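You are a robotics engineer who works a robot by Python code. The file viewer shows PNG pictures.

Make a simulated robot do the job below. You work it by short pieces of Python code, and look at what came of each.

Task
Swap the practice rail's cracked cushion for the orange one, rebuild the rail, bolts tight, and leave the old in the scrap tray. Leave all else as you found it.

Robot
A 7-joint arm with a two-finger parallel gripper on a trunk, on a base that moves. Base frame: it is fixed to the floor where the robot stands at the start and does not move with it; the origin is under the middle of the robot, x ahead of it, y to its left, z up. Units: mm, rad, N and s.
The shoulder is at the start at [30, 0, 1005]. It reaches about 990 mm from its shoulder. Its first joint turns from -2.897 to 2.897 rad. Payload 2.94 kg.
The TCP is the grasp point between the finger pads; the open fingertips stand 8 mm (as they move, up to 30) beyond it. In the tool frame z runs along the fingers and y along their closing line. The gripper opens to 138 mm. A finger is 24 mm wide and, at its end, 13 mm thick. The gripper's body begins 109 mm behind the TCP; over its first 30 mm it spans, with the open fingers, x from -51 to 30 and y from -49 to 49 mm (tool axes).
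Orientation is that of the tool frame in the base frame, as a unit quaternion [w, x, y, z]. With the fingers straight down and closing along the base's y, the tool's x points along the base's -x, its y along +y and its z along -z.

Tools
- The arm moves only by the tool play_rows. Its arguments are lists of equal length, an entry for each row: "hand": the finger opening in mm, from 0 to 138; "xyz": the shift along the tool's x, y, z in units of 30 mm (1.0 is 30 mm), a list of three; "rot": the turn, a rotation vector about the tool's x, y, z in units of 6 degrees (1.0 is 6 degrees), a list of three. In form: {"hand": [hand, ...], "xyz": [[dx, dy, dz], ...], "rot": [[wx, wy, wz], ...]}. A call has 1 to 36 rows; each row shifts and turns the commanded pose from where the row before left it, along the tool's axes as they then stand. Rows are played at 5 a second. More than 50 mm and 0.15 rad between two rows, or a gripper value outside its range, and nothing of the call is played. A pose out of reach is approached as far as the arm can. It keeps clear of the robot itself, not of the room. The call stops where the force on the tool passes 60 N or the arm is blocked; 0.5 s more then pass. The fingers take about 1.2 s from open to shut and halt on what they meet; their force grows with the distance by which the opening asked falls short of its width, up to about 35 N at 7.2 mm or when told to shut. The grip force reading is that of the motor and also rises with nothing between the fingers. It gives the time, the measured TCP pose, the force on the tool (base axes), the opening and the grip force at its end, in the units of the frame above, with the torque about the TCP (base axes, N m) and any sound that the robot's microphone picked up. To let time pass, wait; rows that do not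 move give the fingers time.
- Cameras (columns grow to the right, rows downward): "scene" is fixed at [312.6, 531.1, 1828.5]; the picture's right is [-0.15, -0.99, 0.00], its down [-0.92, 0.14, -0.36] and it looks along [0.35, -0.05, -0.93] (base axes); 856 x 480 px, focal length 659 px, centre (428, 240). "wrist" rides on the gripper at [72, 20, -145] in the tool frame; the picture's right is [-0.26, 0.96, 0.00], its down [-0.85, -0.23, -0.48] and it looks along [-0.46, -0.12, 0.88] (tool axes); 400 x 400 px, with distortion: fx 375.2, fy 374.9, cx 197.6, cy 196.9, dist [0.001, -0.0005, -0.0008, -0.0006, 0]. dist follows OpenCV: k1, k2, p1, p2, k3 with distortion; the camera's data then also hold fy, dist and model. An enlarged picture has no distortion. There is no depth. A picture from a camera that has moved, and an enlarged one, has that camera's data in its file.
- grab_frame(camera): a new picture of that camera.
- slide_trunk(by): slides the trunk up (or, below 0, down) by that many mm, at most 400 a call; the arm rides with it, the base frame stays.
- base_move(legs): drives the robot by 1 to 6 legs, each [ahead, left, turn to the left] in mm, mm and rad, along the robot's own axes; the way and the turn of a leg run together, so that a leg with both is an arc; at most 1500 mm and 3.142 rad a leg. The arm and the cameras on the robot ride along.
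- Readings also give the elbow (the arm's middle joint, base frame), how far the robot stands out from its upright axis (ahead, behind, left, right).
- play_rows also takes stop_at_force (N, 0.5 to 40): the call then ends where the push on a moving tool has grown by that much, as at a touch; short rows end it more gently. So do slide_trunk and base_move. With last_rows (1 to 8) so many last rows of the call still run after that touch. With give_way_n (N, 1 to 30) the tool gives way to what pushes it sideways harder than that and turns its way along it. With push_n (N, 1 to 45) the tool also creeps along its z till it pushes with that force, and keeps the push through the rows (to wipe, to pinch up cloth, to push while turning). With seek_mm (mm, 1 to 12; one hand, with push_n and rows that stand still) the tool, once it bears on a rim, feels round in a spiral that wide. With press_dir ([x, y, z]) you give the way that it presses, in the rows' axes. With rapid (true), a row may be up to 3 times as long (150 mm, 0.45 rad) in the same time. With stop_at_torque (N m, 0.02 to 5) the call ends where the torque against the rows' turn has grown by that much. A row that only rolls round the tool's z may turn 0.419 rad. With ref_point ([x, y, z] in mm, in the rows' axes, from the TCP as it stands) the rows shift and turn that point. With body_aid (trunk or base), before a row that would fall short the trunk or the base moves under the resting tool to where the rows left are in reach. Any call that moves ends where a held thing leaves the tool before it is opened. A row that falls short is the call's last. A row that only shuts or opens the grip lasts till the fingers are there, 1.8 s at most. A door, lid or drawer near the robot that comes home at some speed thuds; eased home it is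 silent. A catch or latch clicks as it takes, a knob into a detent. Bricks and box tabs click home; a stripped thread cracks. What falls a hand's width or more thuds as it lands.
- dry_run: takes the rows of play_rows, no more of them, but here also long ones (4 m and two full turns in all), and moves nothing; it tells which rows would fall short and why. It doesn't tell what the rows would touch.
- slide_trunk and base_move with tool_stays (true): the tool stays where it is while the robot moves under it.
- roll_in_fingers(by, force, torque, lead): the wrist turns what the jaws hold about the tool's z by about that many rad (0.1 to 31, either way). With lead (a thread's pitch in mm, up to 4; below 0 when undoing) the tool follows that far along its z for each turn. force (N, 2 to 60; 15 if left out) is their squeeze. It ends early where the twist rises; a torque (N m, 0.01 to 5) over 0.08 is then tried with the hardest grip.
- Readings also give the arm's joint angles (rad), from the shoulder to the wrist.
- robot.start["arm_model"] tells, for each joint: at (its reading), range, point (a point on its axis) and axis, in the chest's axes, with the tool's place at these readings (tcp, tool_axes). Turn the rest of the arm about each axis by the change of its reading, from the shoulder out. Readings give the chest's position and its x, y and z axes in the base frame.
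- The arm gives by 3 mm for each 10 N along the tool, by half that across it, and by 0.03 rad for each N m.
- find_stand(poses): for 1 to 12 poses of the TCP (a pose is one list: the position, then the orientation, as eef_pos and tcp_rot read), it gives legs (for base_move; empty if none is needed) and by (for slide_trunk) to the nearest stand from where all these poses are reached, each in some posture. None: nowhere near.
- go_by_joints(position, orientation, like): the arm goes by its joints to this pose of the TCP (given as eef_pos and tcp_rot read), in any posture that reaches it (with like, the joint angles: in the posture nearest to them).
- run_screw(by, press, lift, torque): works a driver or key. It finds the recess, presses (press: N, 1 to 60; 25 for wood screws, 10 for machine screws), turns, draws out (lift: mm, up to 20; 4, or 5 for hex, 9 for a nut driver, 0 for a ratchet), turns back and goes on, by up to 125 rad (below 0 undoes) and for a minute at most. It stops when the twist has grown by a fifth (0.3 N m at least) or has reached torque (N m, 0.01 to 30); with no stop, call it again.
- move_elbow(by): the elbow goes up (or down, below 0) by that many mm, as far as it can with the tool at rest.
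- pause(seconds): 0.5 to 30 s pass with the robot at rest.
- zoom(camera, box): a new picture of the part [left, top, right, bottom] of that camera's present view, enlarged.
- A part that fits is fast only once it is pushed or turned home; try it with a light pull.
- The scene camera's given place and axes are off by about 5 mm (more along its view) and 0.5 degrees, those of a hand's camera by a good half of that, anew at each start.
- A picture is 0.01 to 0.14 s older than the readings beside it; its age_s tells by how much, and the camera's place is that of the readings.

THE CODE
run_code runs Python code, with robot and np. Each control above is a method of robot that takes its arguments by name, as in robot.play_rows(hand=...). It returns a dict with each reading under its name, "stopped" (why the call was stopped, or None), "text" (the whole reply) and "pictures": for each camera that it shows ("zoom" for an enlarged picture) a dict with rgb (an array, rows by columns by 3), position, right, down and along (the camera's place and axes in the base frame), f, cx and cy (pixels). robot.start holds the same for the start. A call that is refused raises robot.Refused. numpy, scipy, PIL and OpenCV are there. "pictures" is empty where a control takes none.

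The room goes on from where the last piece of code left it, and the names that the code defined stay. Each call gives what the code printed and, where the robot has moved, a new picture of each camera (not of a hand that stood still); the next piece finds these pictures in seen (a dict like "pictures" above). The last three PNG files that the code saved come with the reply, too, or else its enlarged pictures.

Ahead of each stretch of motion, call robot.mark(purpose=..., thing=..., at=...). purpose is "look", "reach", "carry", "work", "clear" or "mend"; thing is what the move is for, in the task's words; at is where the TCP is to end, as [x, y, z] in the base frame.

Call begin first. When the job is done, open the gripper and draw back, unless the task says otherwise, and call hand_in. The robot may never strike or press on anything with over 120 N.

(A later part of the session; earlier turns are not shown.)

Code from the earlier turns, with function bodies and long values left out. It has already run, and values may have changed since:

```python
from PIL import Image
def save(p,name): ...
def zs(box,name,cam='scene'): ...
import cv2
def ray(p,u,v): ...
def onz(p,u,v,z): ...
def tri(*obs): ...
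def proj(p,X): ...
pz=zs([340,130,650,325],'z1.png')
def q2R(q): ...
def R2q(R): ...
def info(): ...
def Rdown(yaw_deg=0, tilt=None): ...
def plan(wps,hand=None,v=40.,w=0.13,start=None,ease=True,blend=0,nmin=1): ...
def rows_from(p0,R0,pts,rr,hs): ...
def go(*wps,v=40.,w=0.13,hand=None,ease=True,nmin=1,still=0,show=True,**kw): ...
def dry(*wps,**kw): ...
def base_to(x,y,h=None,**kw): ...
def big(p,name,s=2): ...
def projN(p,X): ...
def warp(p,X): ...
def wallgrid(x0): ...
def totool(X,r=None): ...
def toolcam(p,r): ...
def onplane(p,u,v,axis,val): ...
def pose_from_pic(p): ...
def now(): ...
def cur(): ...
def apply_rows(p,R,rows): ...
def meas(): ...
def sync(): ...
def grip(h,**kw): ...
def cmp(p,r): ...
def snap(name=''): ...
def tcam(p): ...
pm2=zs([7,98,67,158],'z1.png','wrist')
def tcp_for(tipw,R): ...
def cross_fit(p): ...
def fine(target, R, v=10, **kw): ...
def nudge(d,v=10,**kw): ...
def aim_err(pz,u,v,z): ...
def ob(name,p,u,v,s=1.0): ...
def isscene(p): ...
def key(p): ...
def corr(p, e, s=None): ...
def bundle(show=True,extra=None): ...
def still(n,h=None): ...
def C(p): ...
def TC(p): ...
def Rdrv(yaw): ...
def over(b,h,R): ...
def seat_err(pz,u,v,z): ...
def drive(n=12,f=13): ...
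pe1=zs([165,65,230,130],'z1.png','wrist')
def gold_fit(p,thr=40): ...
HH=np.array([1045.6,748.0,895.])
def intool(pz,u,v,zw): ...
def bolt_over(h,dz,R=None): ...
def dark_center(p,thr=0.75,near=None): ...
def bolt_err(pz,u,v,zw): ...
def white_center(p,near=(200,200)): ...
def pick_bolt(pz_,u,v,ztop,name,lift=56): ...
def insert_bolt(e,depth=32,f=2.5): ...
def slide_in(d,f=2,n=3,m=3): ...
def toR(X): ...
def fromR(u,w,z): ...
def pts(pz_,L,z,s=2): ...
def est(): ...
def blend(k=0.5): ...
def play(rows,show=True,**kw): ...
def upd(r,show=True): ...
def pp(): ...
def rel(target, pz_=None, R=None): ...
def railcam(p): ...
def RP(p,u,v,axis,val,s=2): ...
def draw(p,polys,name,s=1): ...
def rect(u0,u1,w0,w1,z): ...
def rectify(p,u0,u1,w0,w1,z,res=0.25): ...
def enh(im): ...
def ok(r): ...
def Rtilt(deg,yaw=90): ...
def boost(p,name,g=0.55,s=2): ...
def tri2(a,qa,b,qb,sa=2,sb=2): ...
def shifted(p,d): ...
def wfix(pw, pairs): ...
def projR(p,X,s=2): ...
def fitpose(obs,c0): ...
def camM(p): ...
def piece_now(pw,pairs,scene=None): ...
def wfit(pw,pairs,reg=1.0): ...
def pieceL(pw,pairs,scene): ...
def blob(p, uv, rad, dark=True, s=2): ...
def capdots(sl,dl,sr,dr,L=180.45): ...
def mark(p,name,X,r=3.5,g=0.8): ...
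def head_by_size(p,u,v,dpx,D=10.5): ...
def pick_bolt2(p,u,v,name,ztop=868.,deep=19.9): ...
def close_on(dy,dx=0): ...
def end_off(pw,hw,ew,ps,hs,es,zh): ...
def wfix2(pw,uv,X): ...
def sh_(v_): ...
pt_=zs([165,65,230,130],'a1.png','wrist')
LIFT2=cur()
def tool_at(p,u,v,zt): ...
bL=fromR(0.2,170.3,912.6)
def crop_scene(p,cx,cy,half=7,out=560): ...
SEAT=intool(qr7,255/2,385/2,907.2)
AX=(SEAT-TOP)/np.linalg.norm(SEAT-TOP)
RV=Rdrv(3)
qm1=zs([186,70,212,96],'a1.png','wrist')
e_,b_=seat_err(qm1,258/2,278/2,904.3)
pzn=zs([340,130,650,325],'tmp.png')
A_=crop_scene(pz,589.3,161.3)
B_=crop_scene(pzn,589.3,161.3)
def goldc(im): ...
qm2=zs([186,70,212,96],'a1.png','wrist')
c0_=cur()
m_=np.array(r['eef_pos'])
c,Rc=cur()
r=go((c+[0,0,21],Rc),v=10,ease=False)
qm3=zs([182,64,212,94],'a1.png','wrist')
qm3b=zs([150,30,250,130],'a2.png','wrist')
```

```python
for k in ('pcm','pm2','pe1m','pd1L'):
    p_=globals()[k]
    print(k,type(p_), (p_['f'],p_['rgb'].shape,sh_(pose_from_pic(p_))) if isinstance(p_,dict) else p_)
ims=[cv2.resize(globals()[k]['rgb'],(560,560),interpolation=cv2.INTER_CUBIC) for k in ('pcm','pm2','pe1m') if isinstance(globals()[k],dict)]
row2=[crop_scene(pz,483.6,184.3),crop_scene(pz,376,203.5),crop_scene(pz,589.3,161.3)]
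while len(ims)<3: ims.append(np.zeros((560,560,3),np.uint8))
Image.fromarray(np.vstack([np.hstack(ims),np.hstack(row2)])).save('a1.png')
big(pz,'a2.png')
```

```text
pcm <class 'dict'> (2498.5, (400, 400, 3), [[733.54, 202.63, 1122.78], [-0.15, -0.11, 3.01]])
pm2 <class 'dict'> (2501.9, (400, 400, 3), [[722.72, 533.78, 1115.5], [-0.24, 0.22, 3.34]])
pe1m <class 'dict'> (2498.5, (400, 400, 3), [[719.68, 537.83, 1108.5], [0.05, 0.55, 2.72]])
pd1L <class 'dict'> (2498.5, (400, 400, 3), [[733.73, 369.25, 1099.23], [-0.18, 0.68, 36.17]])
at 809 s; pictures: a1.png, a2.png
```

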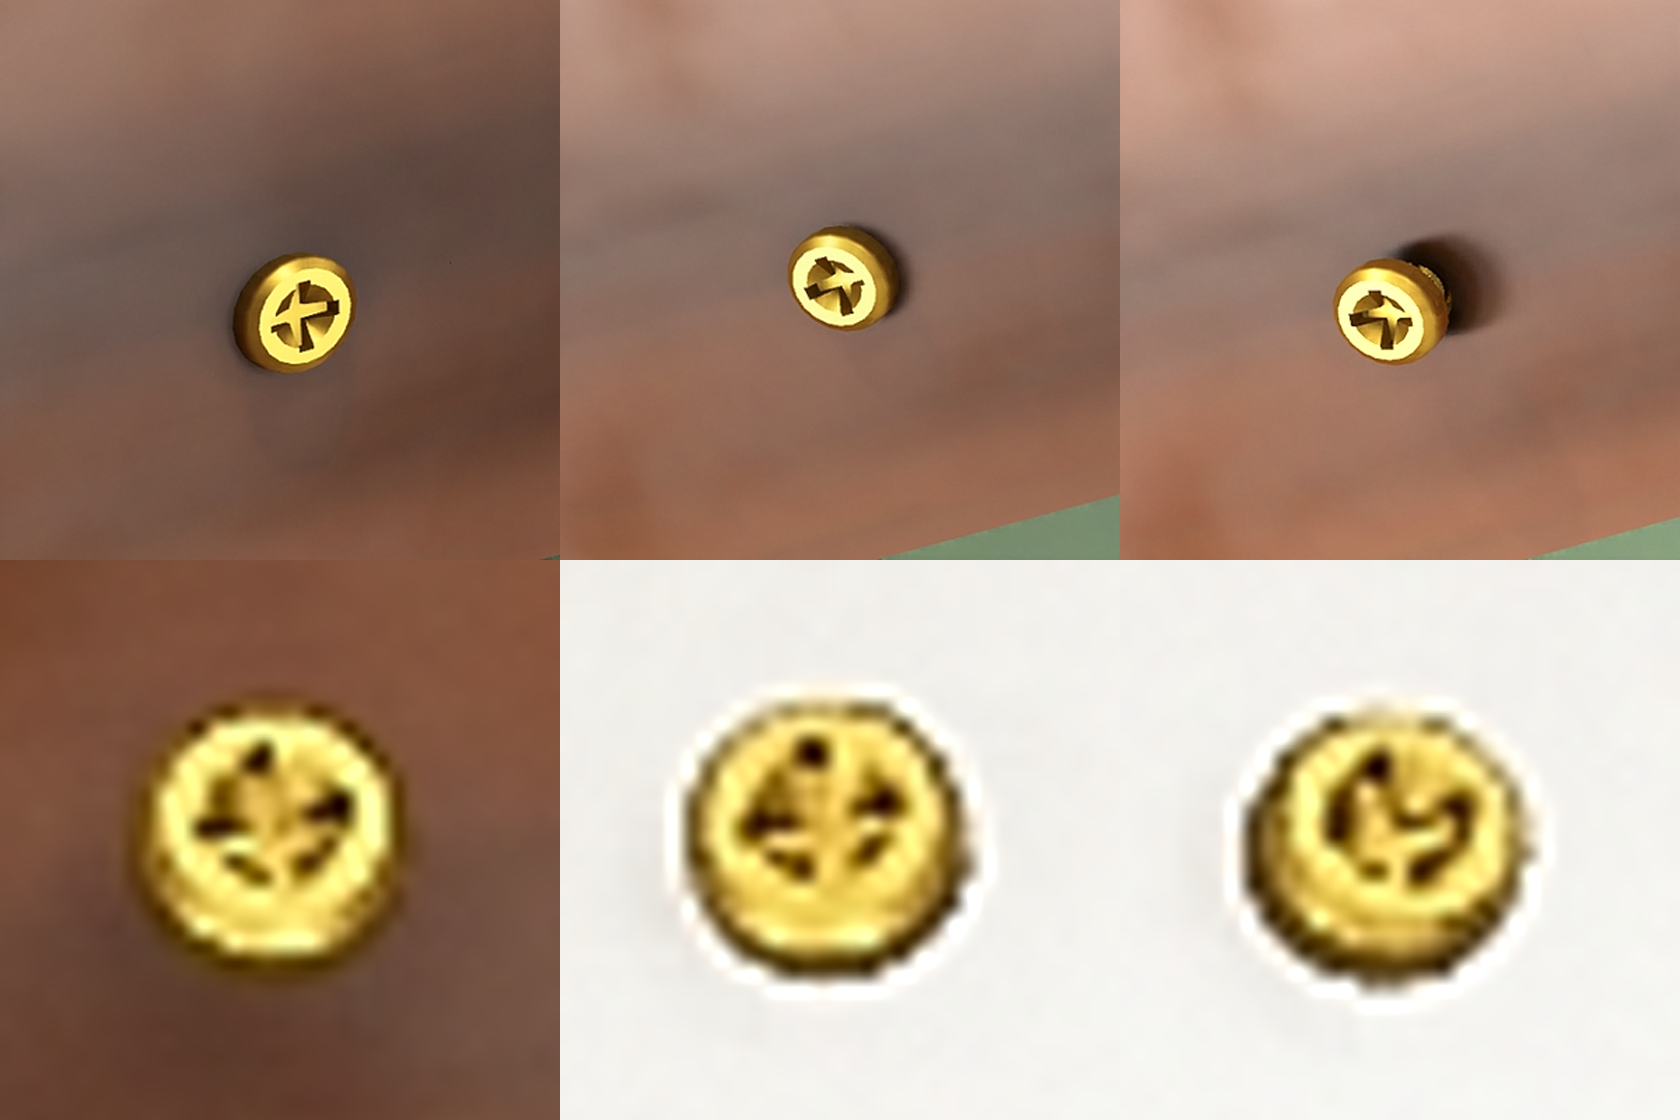

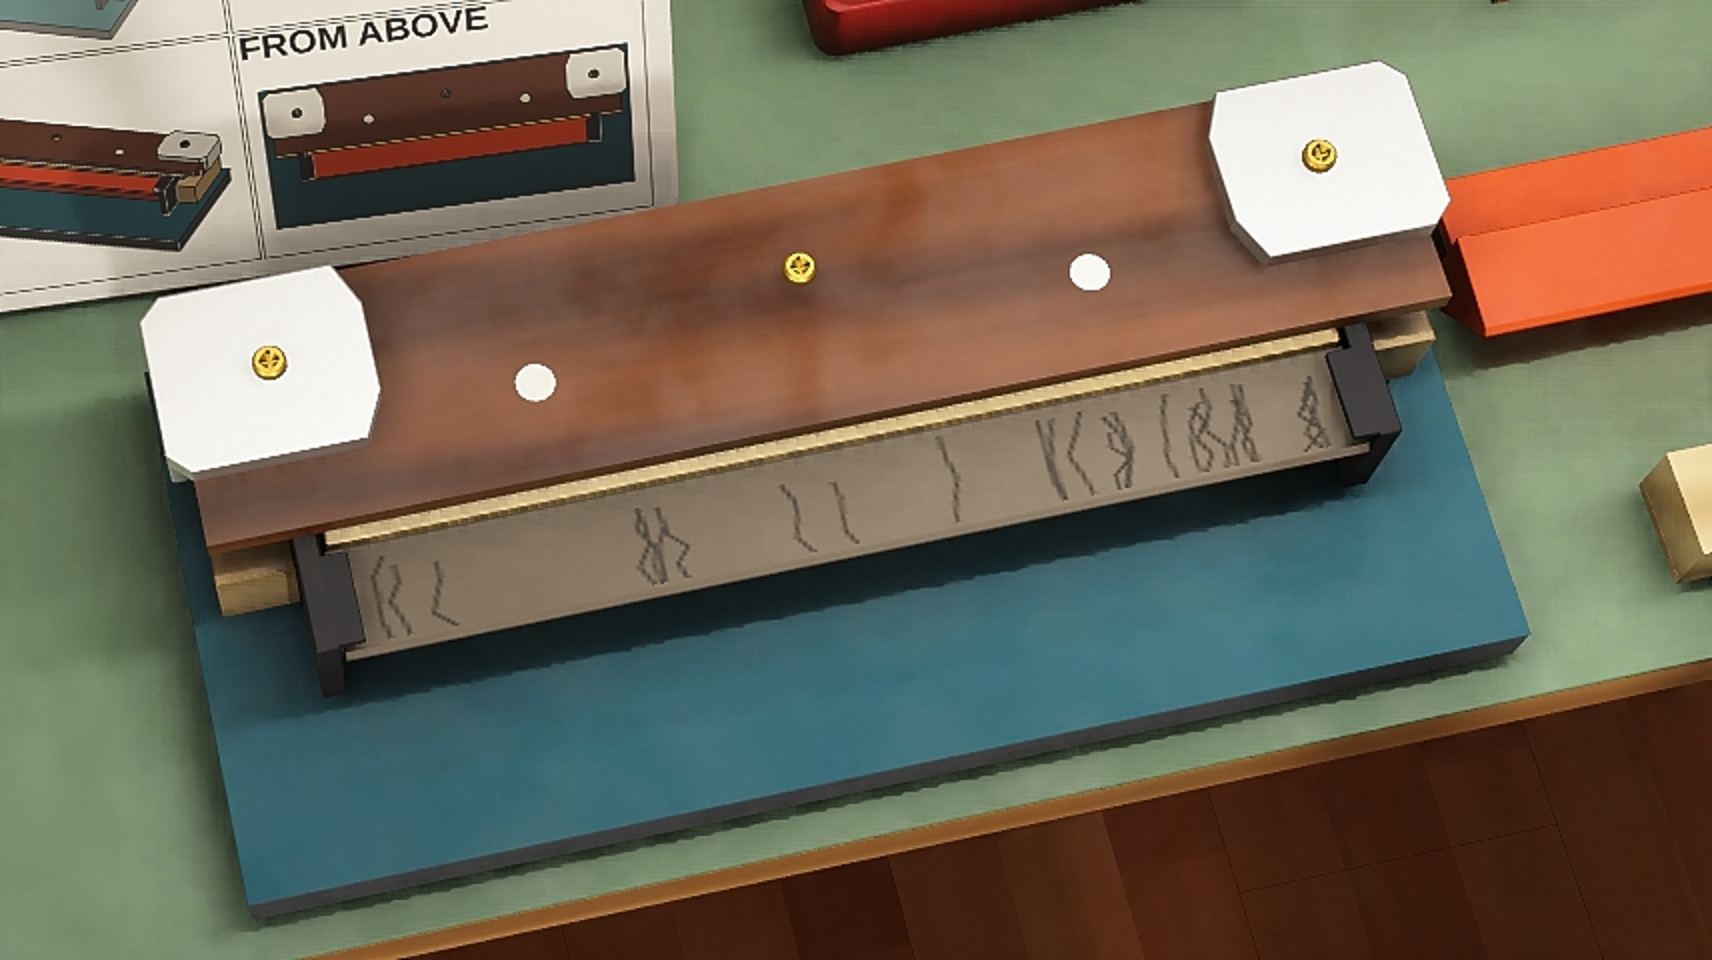

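```python
robot.mark(purpose="work",thing="left bolt",at=[float(x) for x in over(bL,0,RV)])
off=cur()[0]-now()[0]; off[:2]*=0.4; off[2]-=1; print(off)
c,Rc=cur()
r=go((c+[0,8,12],Rc),(over(bL,24,RV)+off+[0,-110,0],RV),(over(bL,24,RV)+off+[0,-25,0],RV),(over(bL,13,RV)+off,RV),v=25,still=1); pp()
ql1=zs([182,64,212,94],'a1.png','wrist'); big(ql1,'a1.png')
pzn=zs([340,130,650,325],'a2.png'); big(pzn,'a2.png')
A_=crop_scene(pz,483.6,184.3); B_=crop_scene(pzn,483.6,184.3)
def goldc2(im):
    f_=im.astype(float); m=np.clip(f_[...,1]-f_[...,2]-35,0,40); yy,xx=np.mgrid[:m.shape[0],:m.shape[1]]; return (xx*m).sum()/m.sum(),(yy*m).sum()/m.sum(),m.sum()
print(goldc2(A_),goldc2(B_))
Image.fromarray(np.hstack([A_,B_])).save('a3.png')
```

```text
[0.59 1.01 4.75]
t 811.4 rail [   0.6  171.1 1111.4] F [ 0.3  0.2 -3.6] Tq [-0.02 -0.03 -0.01] w 41.9 gf 33.9 
  cam rail [   0.47  171.13 1110.44] z [0.038, -0.0042, -0.9993] yaw 3.16 | err [ 0.23  0.44 -5.3 ] [0.0036, 0.0047, 0.0029]
code274:9: RuntimeWarning: invalid value encountered in scalar divide
  f_=im.astype(float); m=np.clip(f_[...,1]-f_[...,2]-35,0,40); yy,xx=np.mgrid[:m.shape[0],:m.shape[1]]; return (xx*m).sum()/m.sum(),(yy*m).sum()/m.sum(),m.sum()
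(np.float64(269.68299192790664), np.float64(277.8940940219059), np.float64(2124356.0)) (np.float64(nan), np.float64(nan), np.float64(0.0))
at 811 s; pictures: scene, wrist, a1.png, a2.png, a3.png
```

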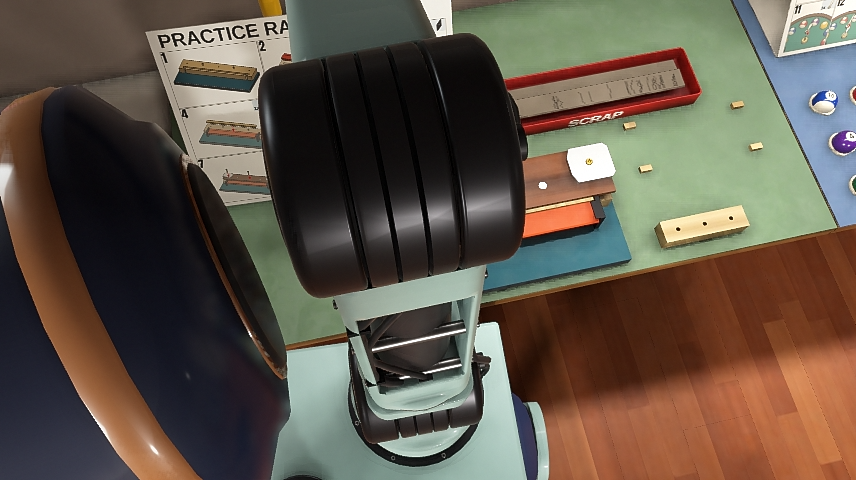

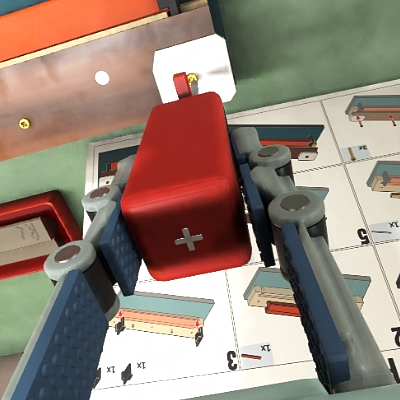

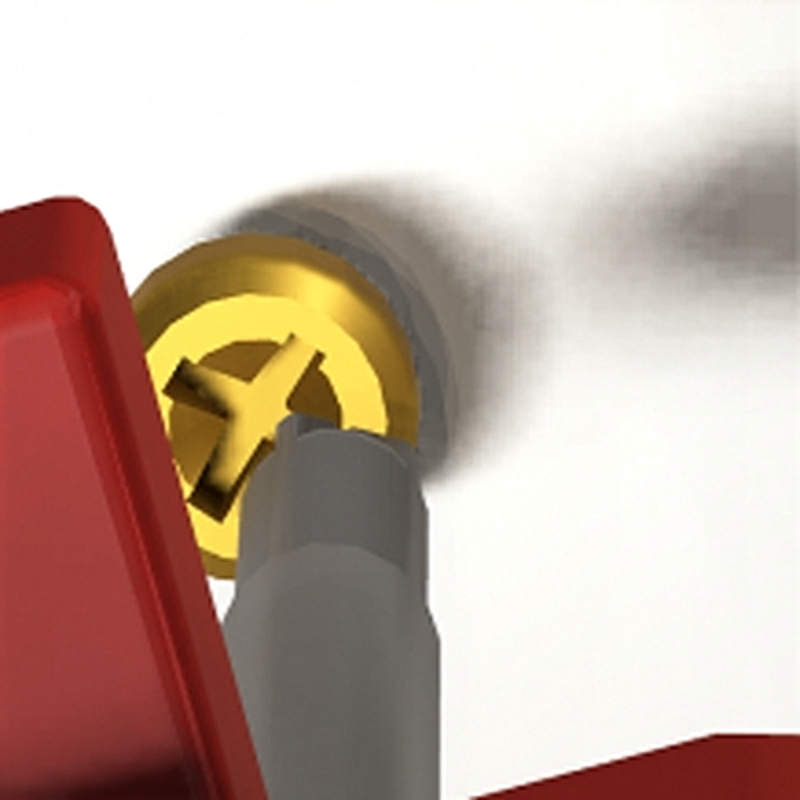

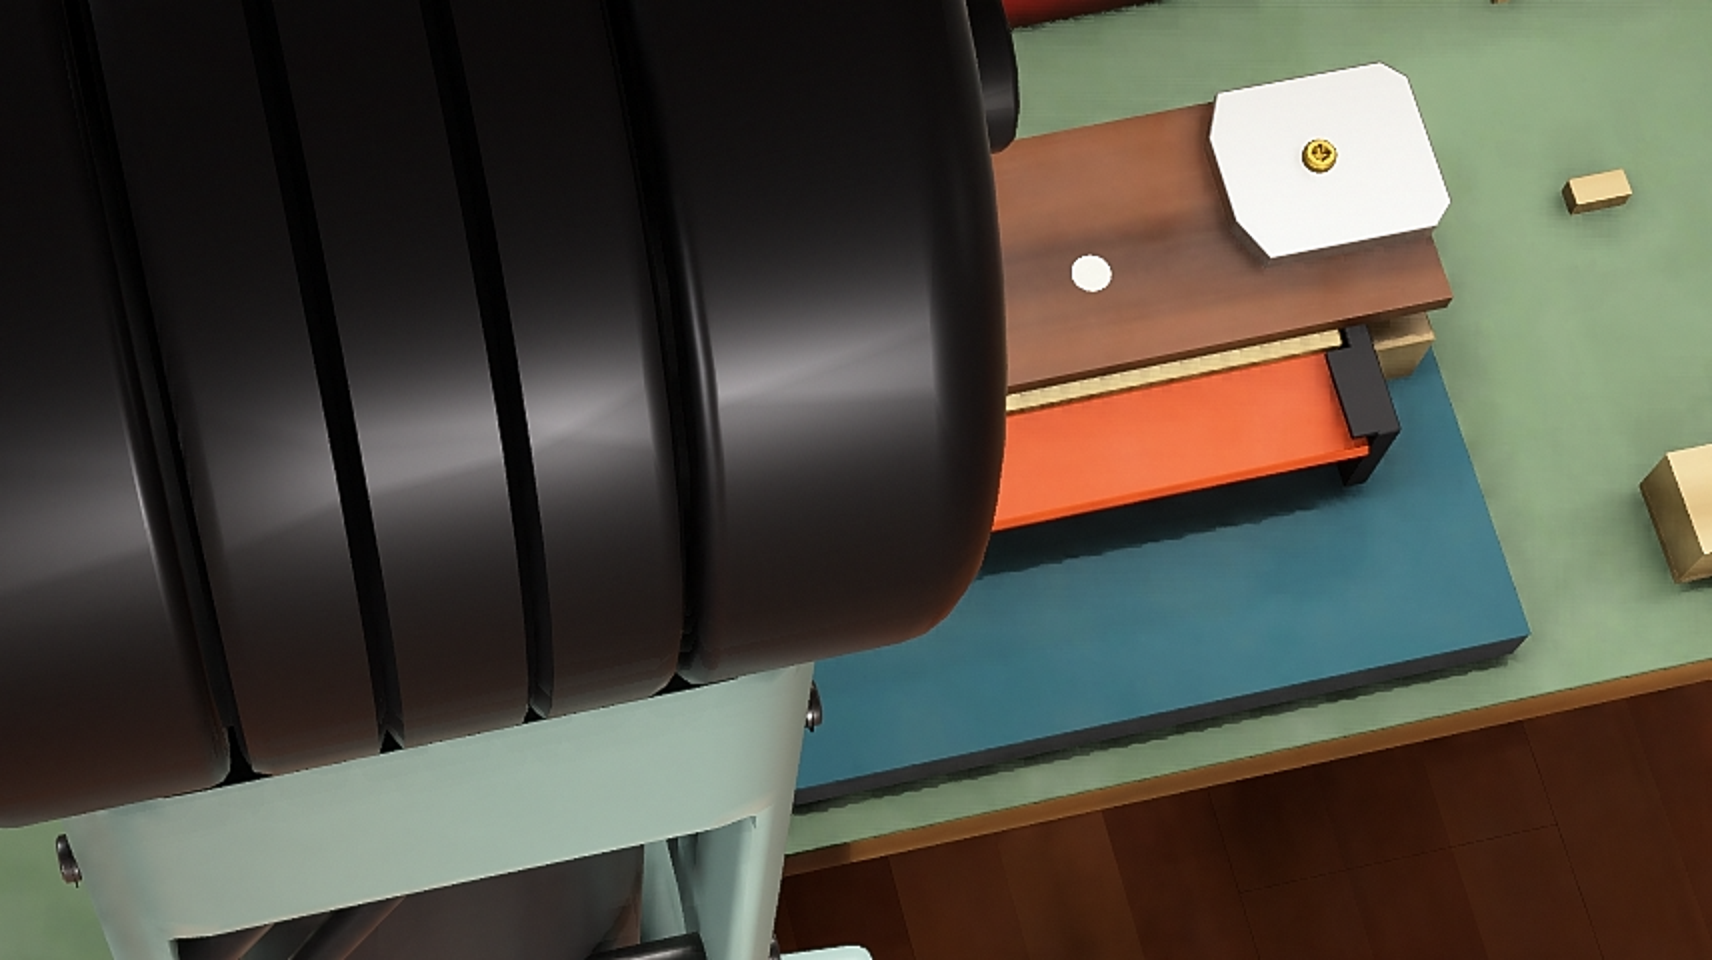

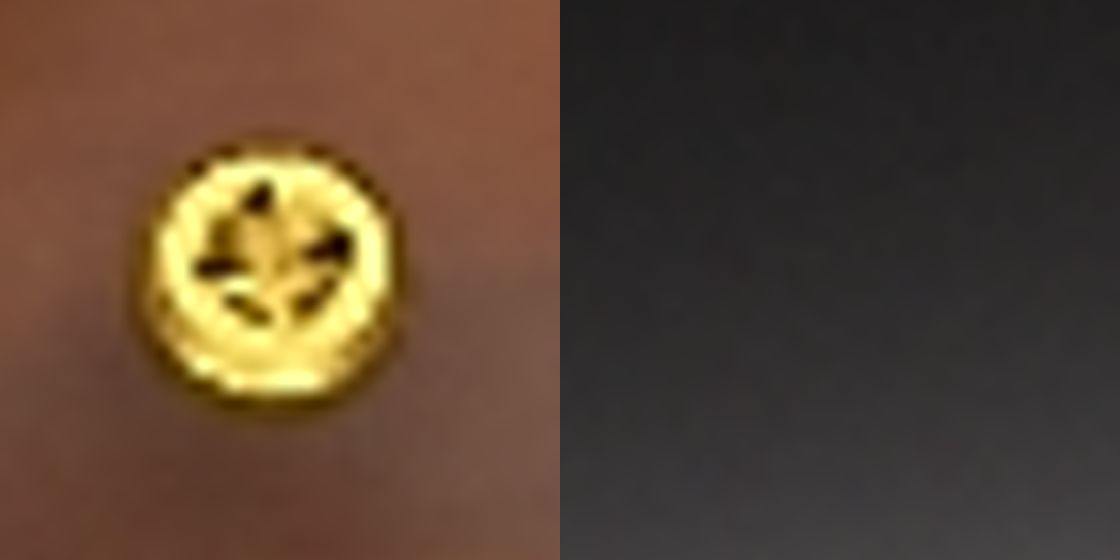

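```python
qmm=zs([0,94,60,154],'a2.png','wrist')
Image.fromarray(np.hstack([qmm['rgb'],pm2['rgb']])).resize((1600,800),Image.BICUBIC).save('a2.png')
e_,b_=seat_err(ql1,256/2,427/2,912.0); print('seat err base',e_,toR(b_))
c,Rc=cur(); d=e_*[0.85,0.85,0]
r=go((c+d+[0,0,-5],Rc),v=3,still=1); pp()
ql2=zs([182,64,212,94],'a1.png','wrist'); big(ql2,'a1.png')
```

```text
seat err base [  0.48  -2.62 -13.05] [  0.6  169.77 912.  ]
t 812.5 rail [   1.6  166.7 1107. ] F [ 0.1  0.1 -2.8] Tq [ 0.02  0.01 -0.05] w 41.9 gf 33.7 
  cam rail [   0.23  165.86 1106.44] z [0.0386, -0.0017, -0.9993] yaw 2.90 | err [-0.08 -2.6  -4.31] [0.0063, 0.0041, -0.0016]
at 813 s; pictures: scene, wrist, a2.png, a1.png
```

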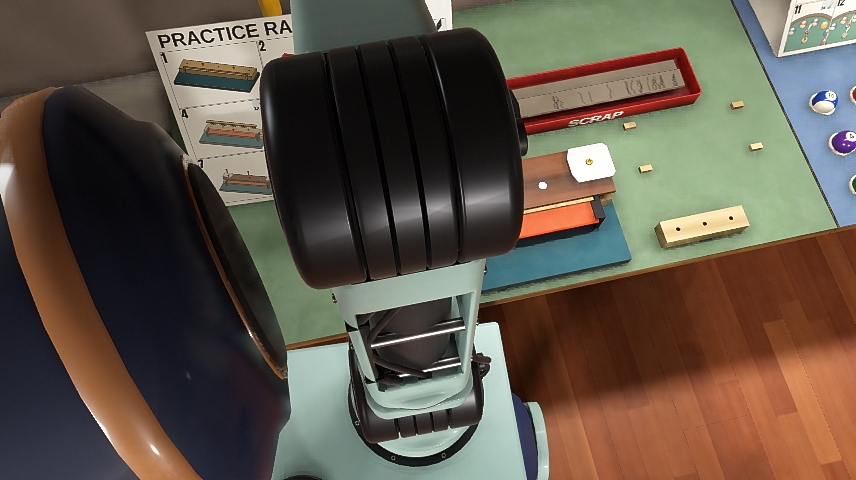

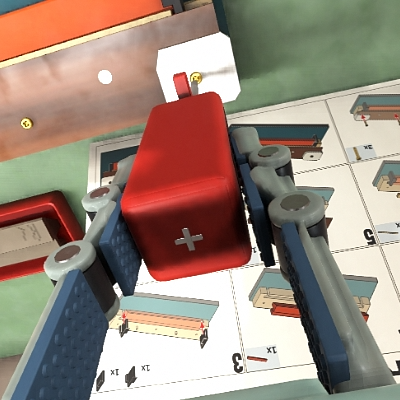

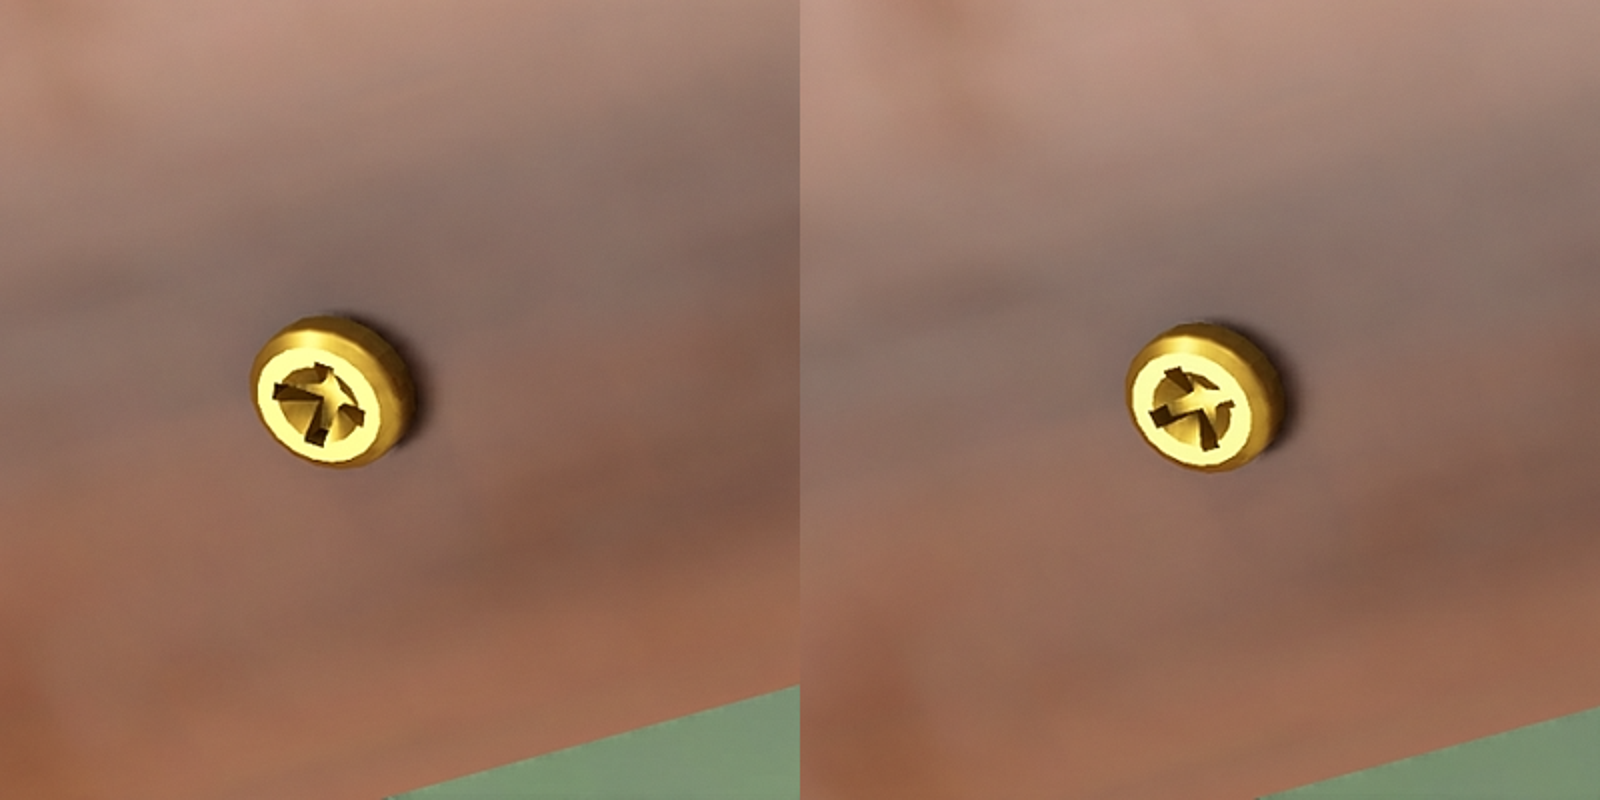

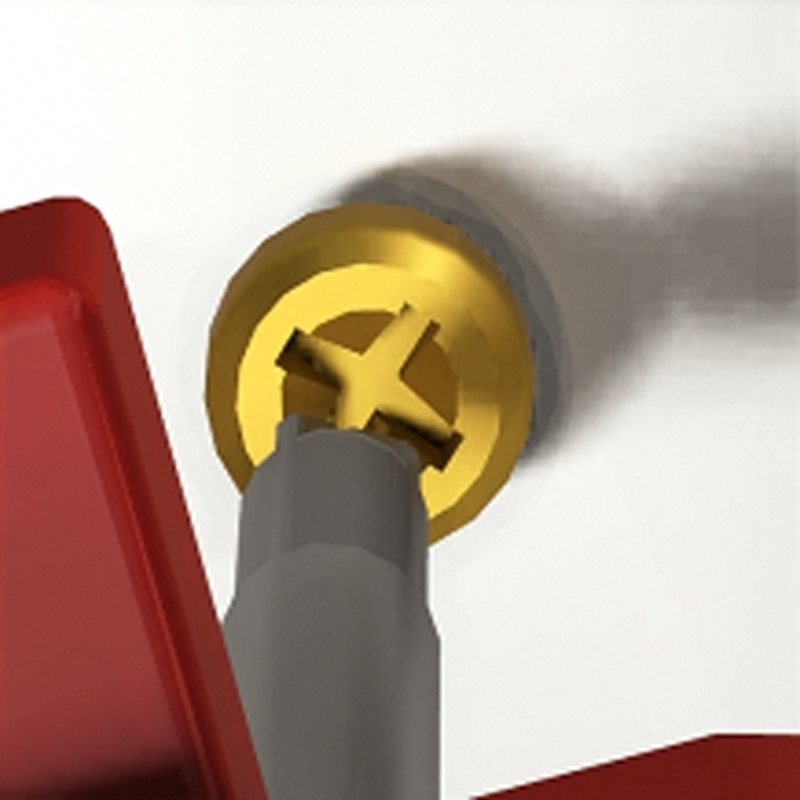

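```python
e_,b_=seat_err(ql2,370/2,398/2,912.0); print('seat err base',e_,toR(b_))
```

```text
seat err base [-0.58  1.54 -9.05] [ -0.29 169.22 912.  ]
at 813 s; pictures: none, as the robot has not moved
```

```python
c,Rc=cur()
r=go((c+[-0.2,0.45,-4],Rc),(c+[-0.2,0.45,-14],Rc),v=2.0,ease=False,stop_at_force=4); pp()
ql3=zs([182,64,212,94],'a1.png','wrist'); big(ql3,'a1.png')
print(toR(now()[0]+now()[1].apply(SEAT)))
```

```text
t 814.6 rail [   1.7  167.3 1097.3] F [-1.1  0.8 -2. ] Tq [ 0.16 -0.01 -0.02] w 41.9 gf 34.0 stopped in row 8: the force on the tool changed by as much as was asked
  cam rail [   0.36  166.62 1096.94] z [0.039, 0.0003, -0.9992] yaw 2.96 | err [ 0.2  -2.28 -0.18] [0.0083, 0.0037, -0.0004]
[  0.43 168.77 911.56]
at 815 s; pictures: scene, wrist, a1.png
```

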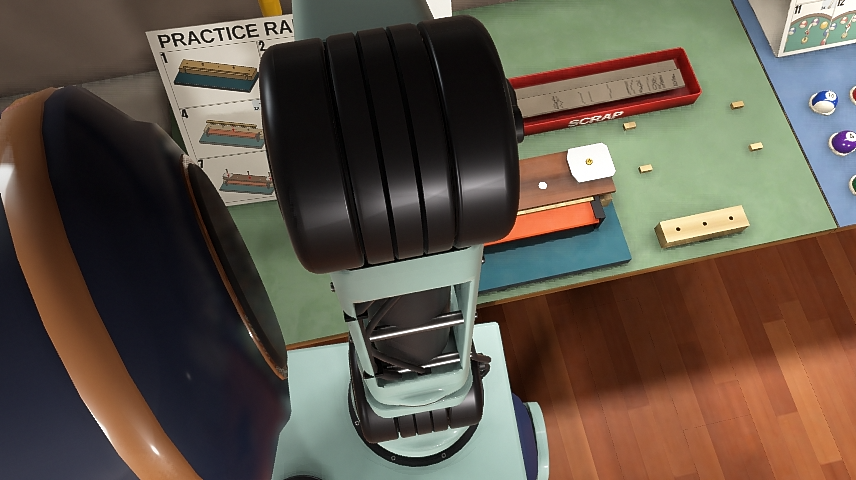

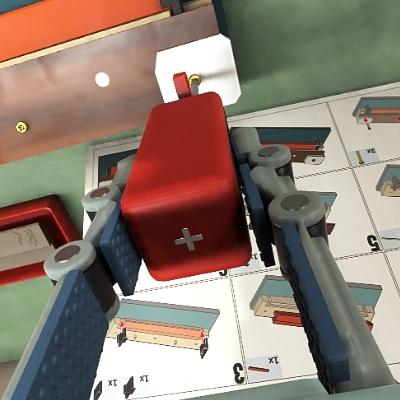

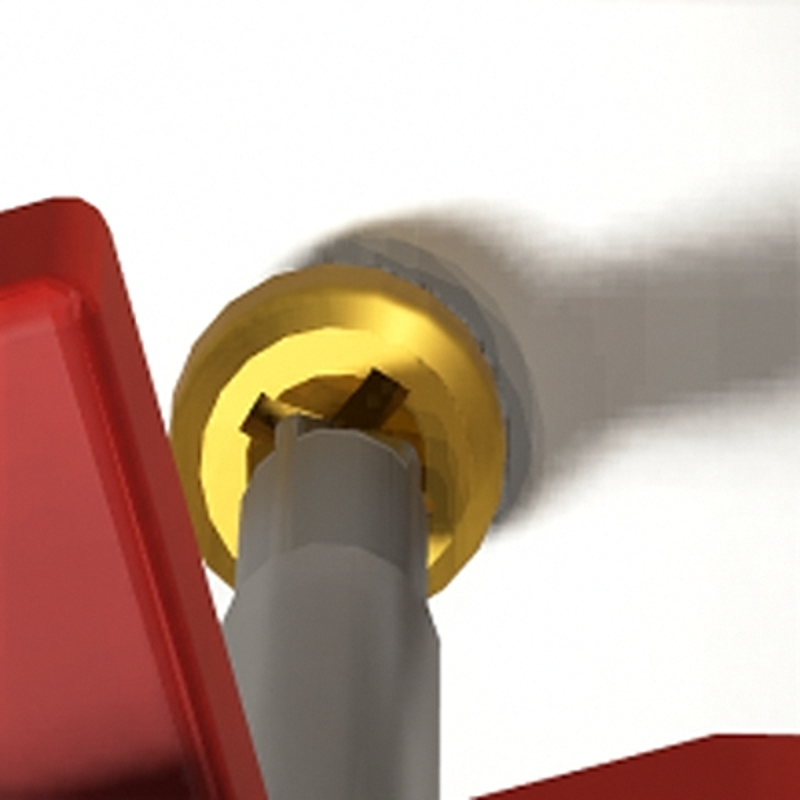

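```python
c0_=cur()
r=play(still(25),push_n=13.5); m_=np.array(r['eef_pos'])
c,Rc=cur()
r=go((c+[0,0,24],Rc),v=10,ease=False); pp()
ql4=zs([182,60,212,90],'a1.png','wrist'); big(ql4,'a1.png')
ql4b=zs([140,20,260,140],'a2.png','wrist'); big(ql4b,'a2.png')
print(toR(m_))
```

```text
t 819.9 rail [   2.2  166.6 1092.2] F [-0.2  0.7 14.5] Tq [0.08 0.27 0.05] w 41.9 gf 34.4 mean force: [-0.7, 0.82, 8.58]
t 821.1 rail [   2.   166.3 1111.7] F [-0.1 -0.2 -3.6] Tq [-0.02  0.05  0.  ] w 41.9 gf 33.9 
  cam rail [   1.54  164.97 1112.17] z [0.0388, -0.0029, -0.9992] yaw 3.04 | err [ 1.25 -3.8  -3.39] [0.005, 0.0039, 0.0009]
[   2.22  166.62 1092.2 ]
at 821 s; pictures: scene, wrist, a1.png, a2.png
```

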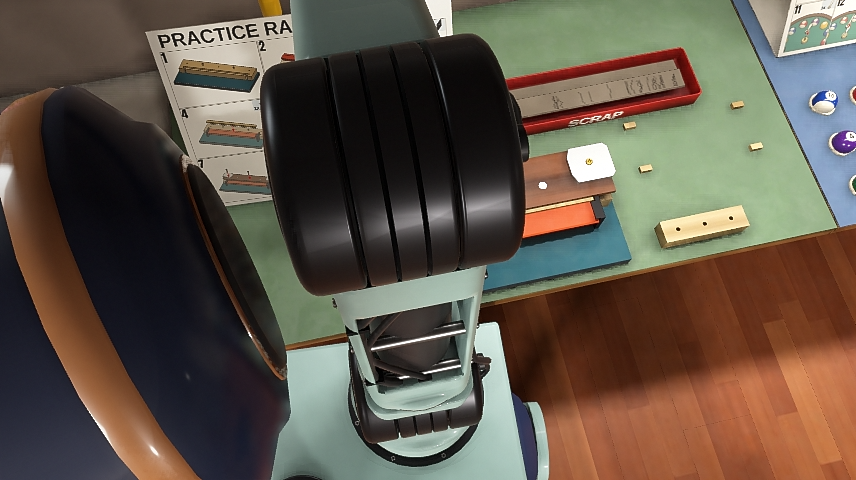

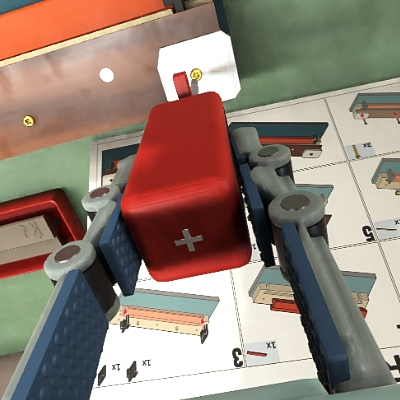

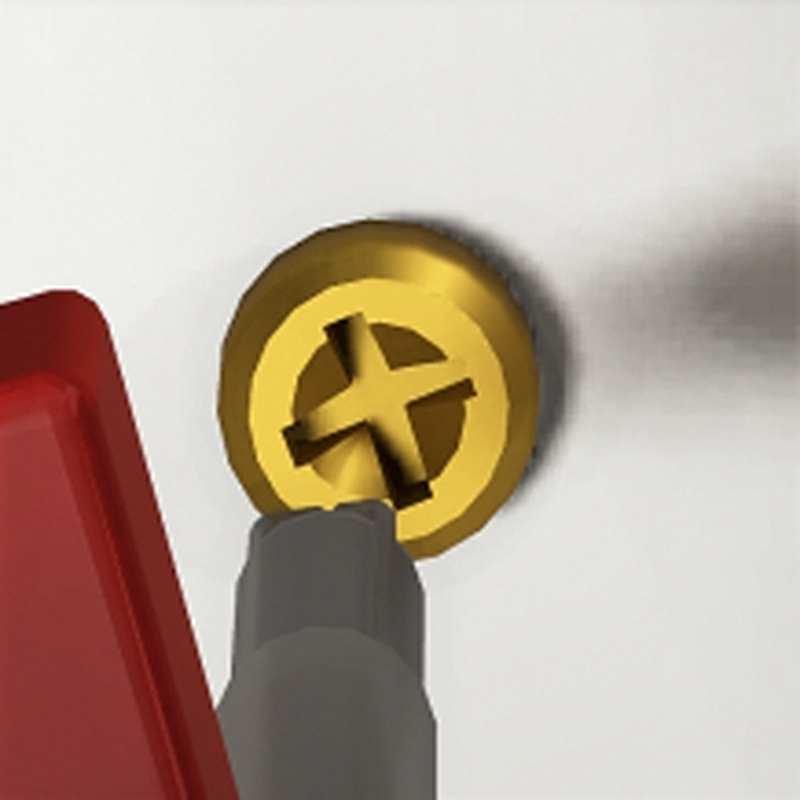

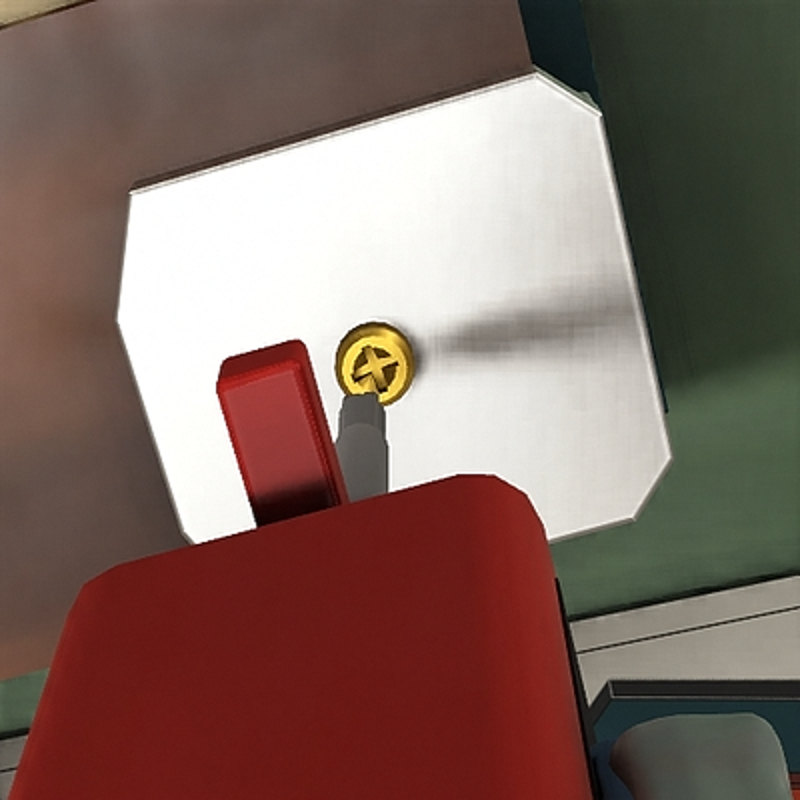

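```python
def plan_view(p,uv,half=14,out=700,zh=906.8,zp=903.2):
    Hc=onz(C(p),uv[0]/2,uv[1]/2,zh); g_=np.linspace(-half,half,out); X_,Y_=np.meshgrid(g_,g_)
    Pw=np.stack([Hc[0]+Y_,Hc[1]+X_,np.full_like(X_,zp)],-1); cp=C(p); D=Pw-np.array(cp['position'])
    zc=D@np.array(cp['along']); mx=(cp['cx']+cp['f']*(D@np.array(cp['right']))/zc).astype(np.float32); my=(cp['cy']+cp['f']*(D@np.array(cp['down']))/zc).astype(np.float32)
    return cv2.remap(p['rgb'],mx,my,cv2.INTER_CUBIC)
ql5=zs([165,55,230,120],'a1.png','wrist')
u5=(2*(ql5['cx']+(379/2-ql4['cx'])*ql5['f']/ql4['f']),2*(ql5['cy']+(411/2-ql4['cy'])*ql5['f']/ql4['f']))
A_=plan_view(pe1,(379,331)); B_=plan_view(ql5,u5)
Image.fromarray(np.hstack([A_,B_])).save('a1.png')
g=robot.grab_frame(camera='wrist')['pictures']['wrist']
TIPN=SEAT+AX*4; print(SEAT,AX, sh_(LIFT2), HH)
```

```text
[  7.19   2.46 185.24] [0.04 0.01 1.  ] [[1049.06, 746.68, 1105.68], [-0.0, 0.0, 3.0]] [1045.6  748.   895. ]
at 821 s; pictures: a1.png
```

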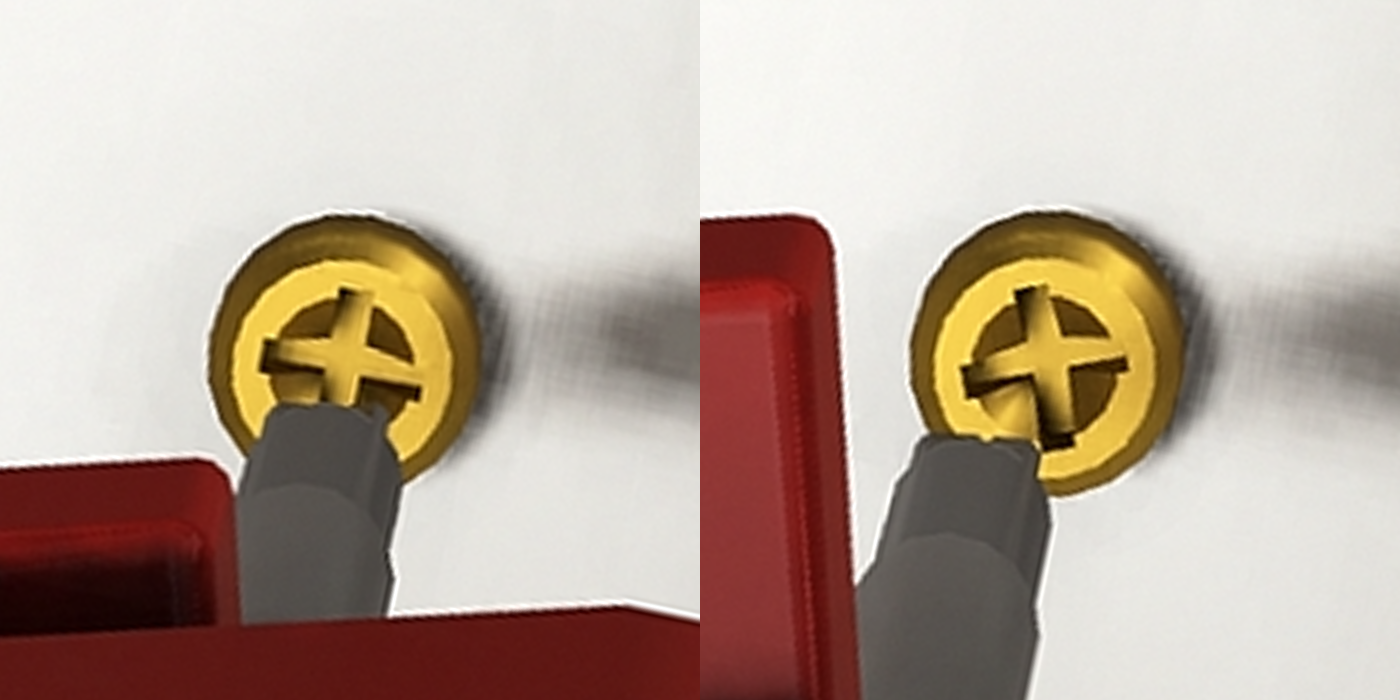

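```python
HH2=onz(C(pt_),379/2,220/2,895.); print(HH2)
off=np.array([0,0,3.5])
tg_=over(HH2,22,RV)+off
robot.mark(purpose="carry",thing="electric screwdriver",at=[float(x) for x in over(HH2,-66,RV)])
wps=[(np.array([738,546,1200.]),RV),(np.array([825,580,1305.]),RV),(np.array([900,620,1322.]),RV),(np.array([975,662,1320.]),RV),(np.array([1005,712,1285.]),RV),(np.array([1034,743,1190.]),RV),(tg_,RV)]
rows=plan(wps,v=30); d=robot.dry_run(**rows); print(len(rows['hand']),d['text'],tg_)
if 'every row is in reach' in d['text']:
    r=play(rows); pp()
    qh1=zs([165,55,230,120],'a1.png','wrist'); big(qh1,'a1.png')
    pzn=zs([340,130,650,325],'a2.png'); big(pzn,'a2.png')
    A_=crop_scene(pz,483.6,184.3); B_=crop_scene(pzn,483.6,184.3); print(goldc2(A_),goldc2(B_))
    Image.fromarray(np.hstack([A_,B_])).save('a3.png')
```

```text
[1045.73  749.45  895.  ]
24 every row is in reach [1045.12  748.84 1105.89]
t 826.3 rail [ 337.6  354.7 1102. ] F [-0.4 -0.5 -3.2] Tq [-0.01 -0.02  0.01] w 41.9 gf 34.1 
  cam rail [ 336.18  353.64 1101.57] z [0.0398, -0.0041, -0.9992] yaw 2.99 | err [ 0.74 -3.76 -4.31] [0.0038, 0.0029, -0.0]
(np.float64(269.68299192790664), np.float64(277.8940940219059), np.float64(2124356.0)) (np.float64(271.422171010947), np.float64(275.0008117762719), np.float64(2048594.0))
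at 826 s; pictures: scene, wrist, a1.png, a2.png, a3.png
```

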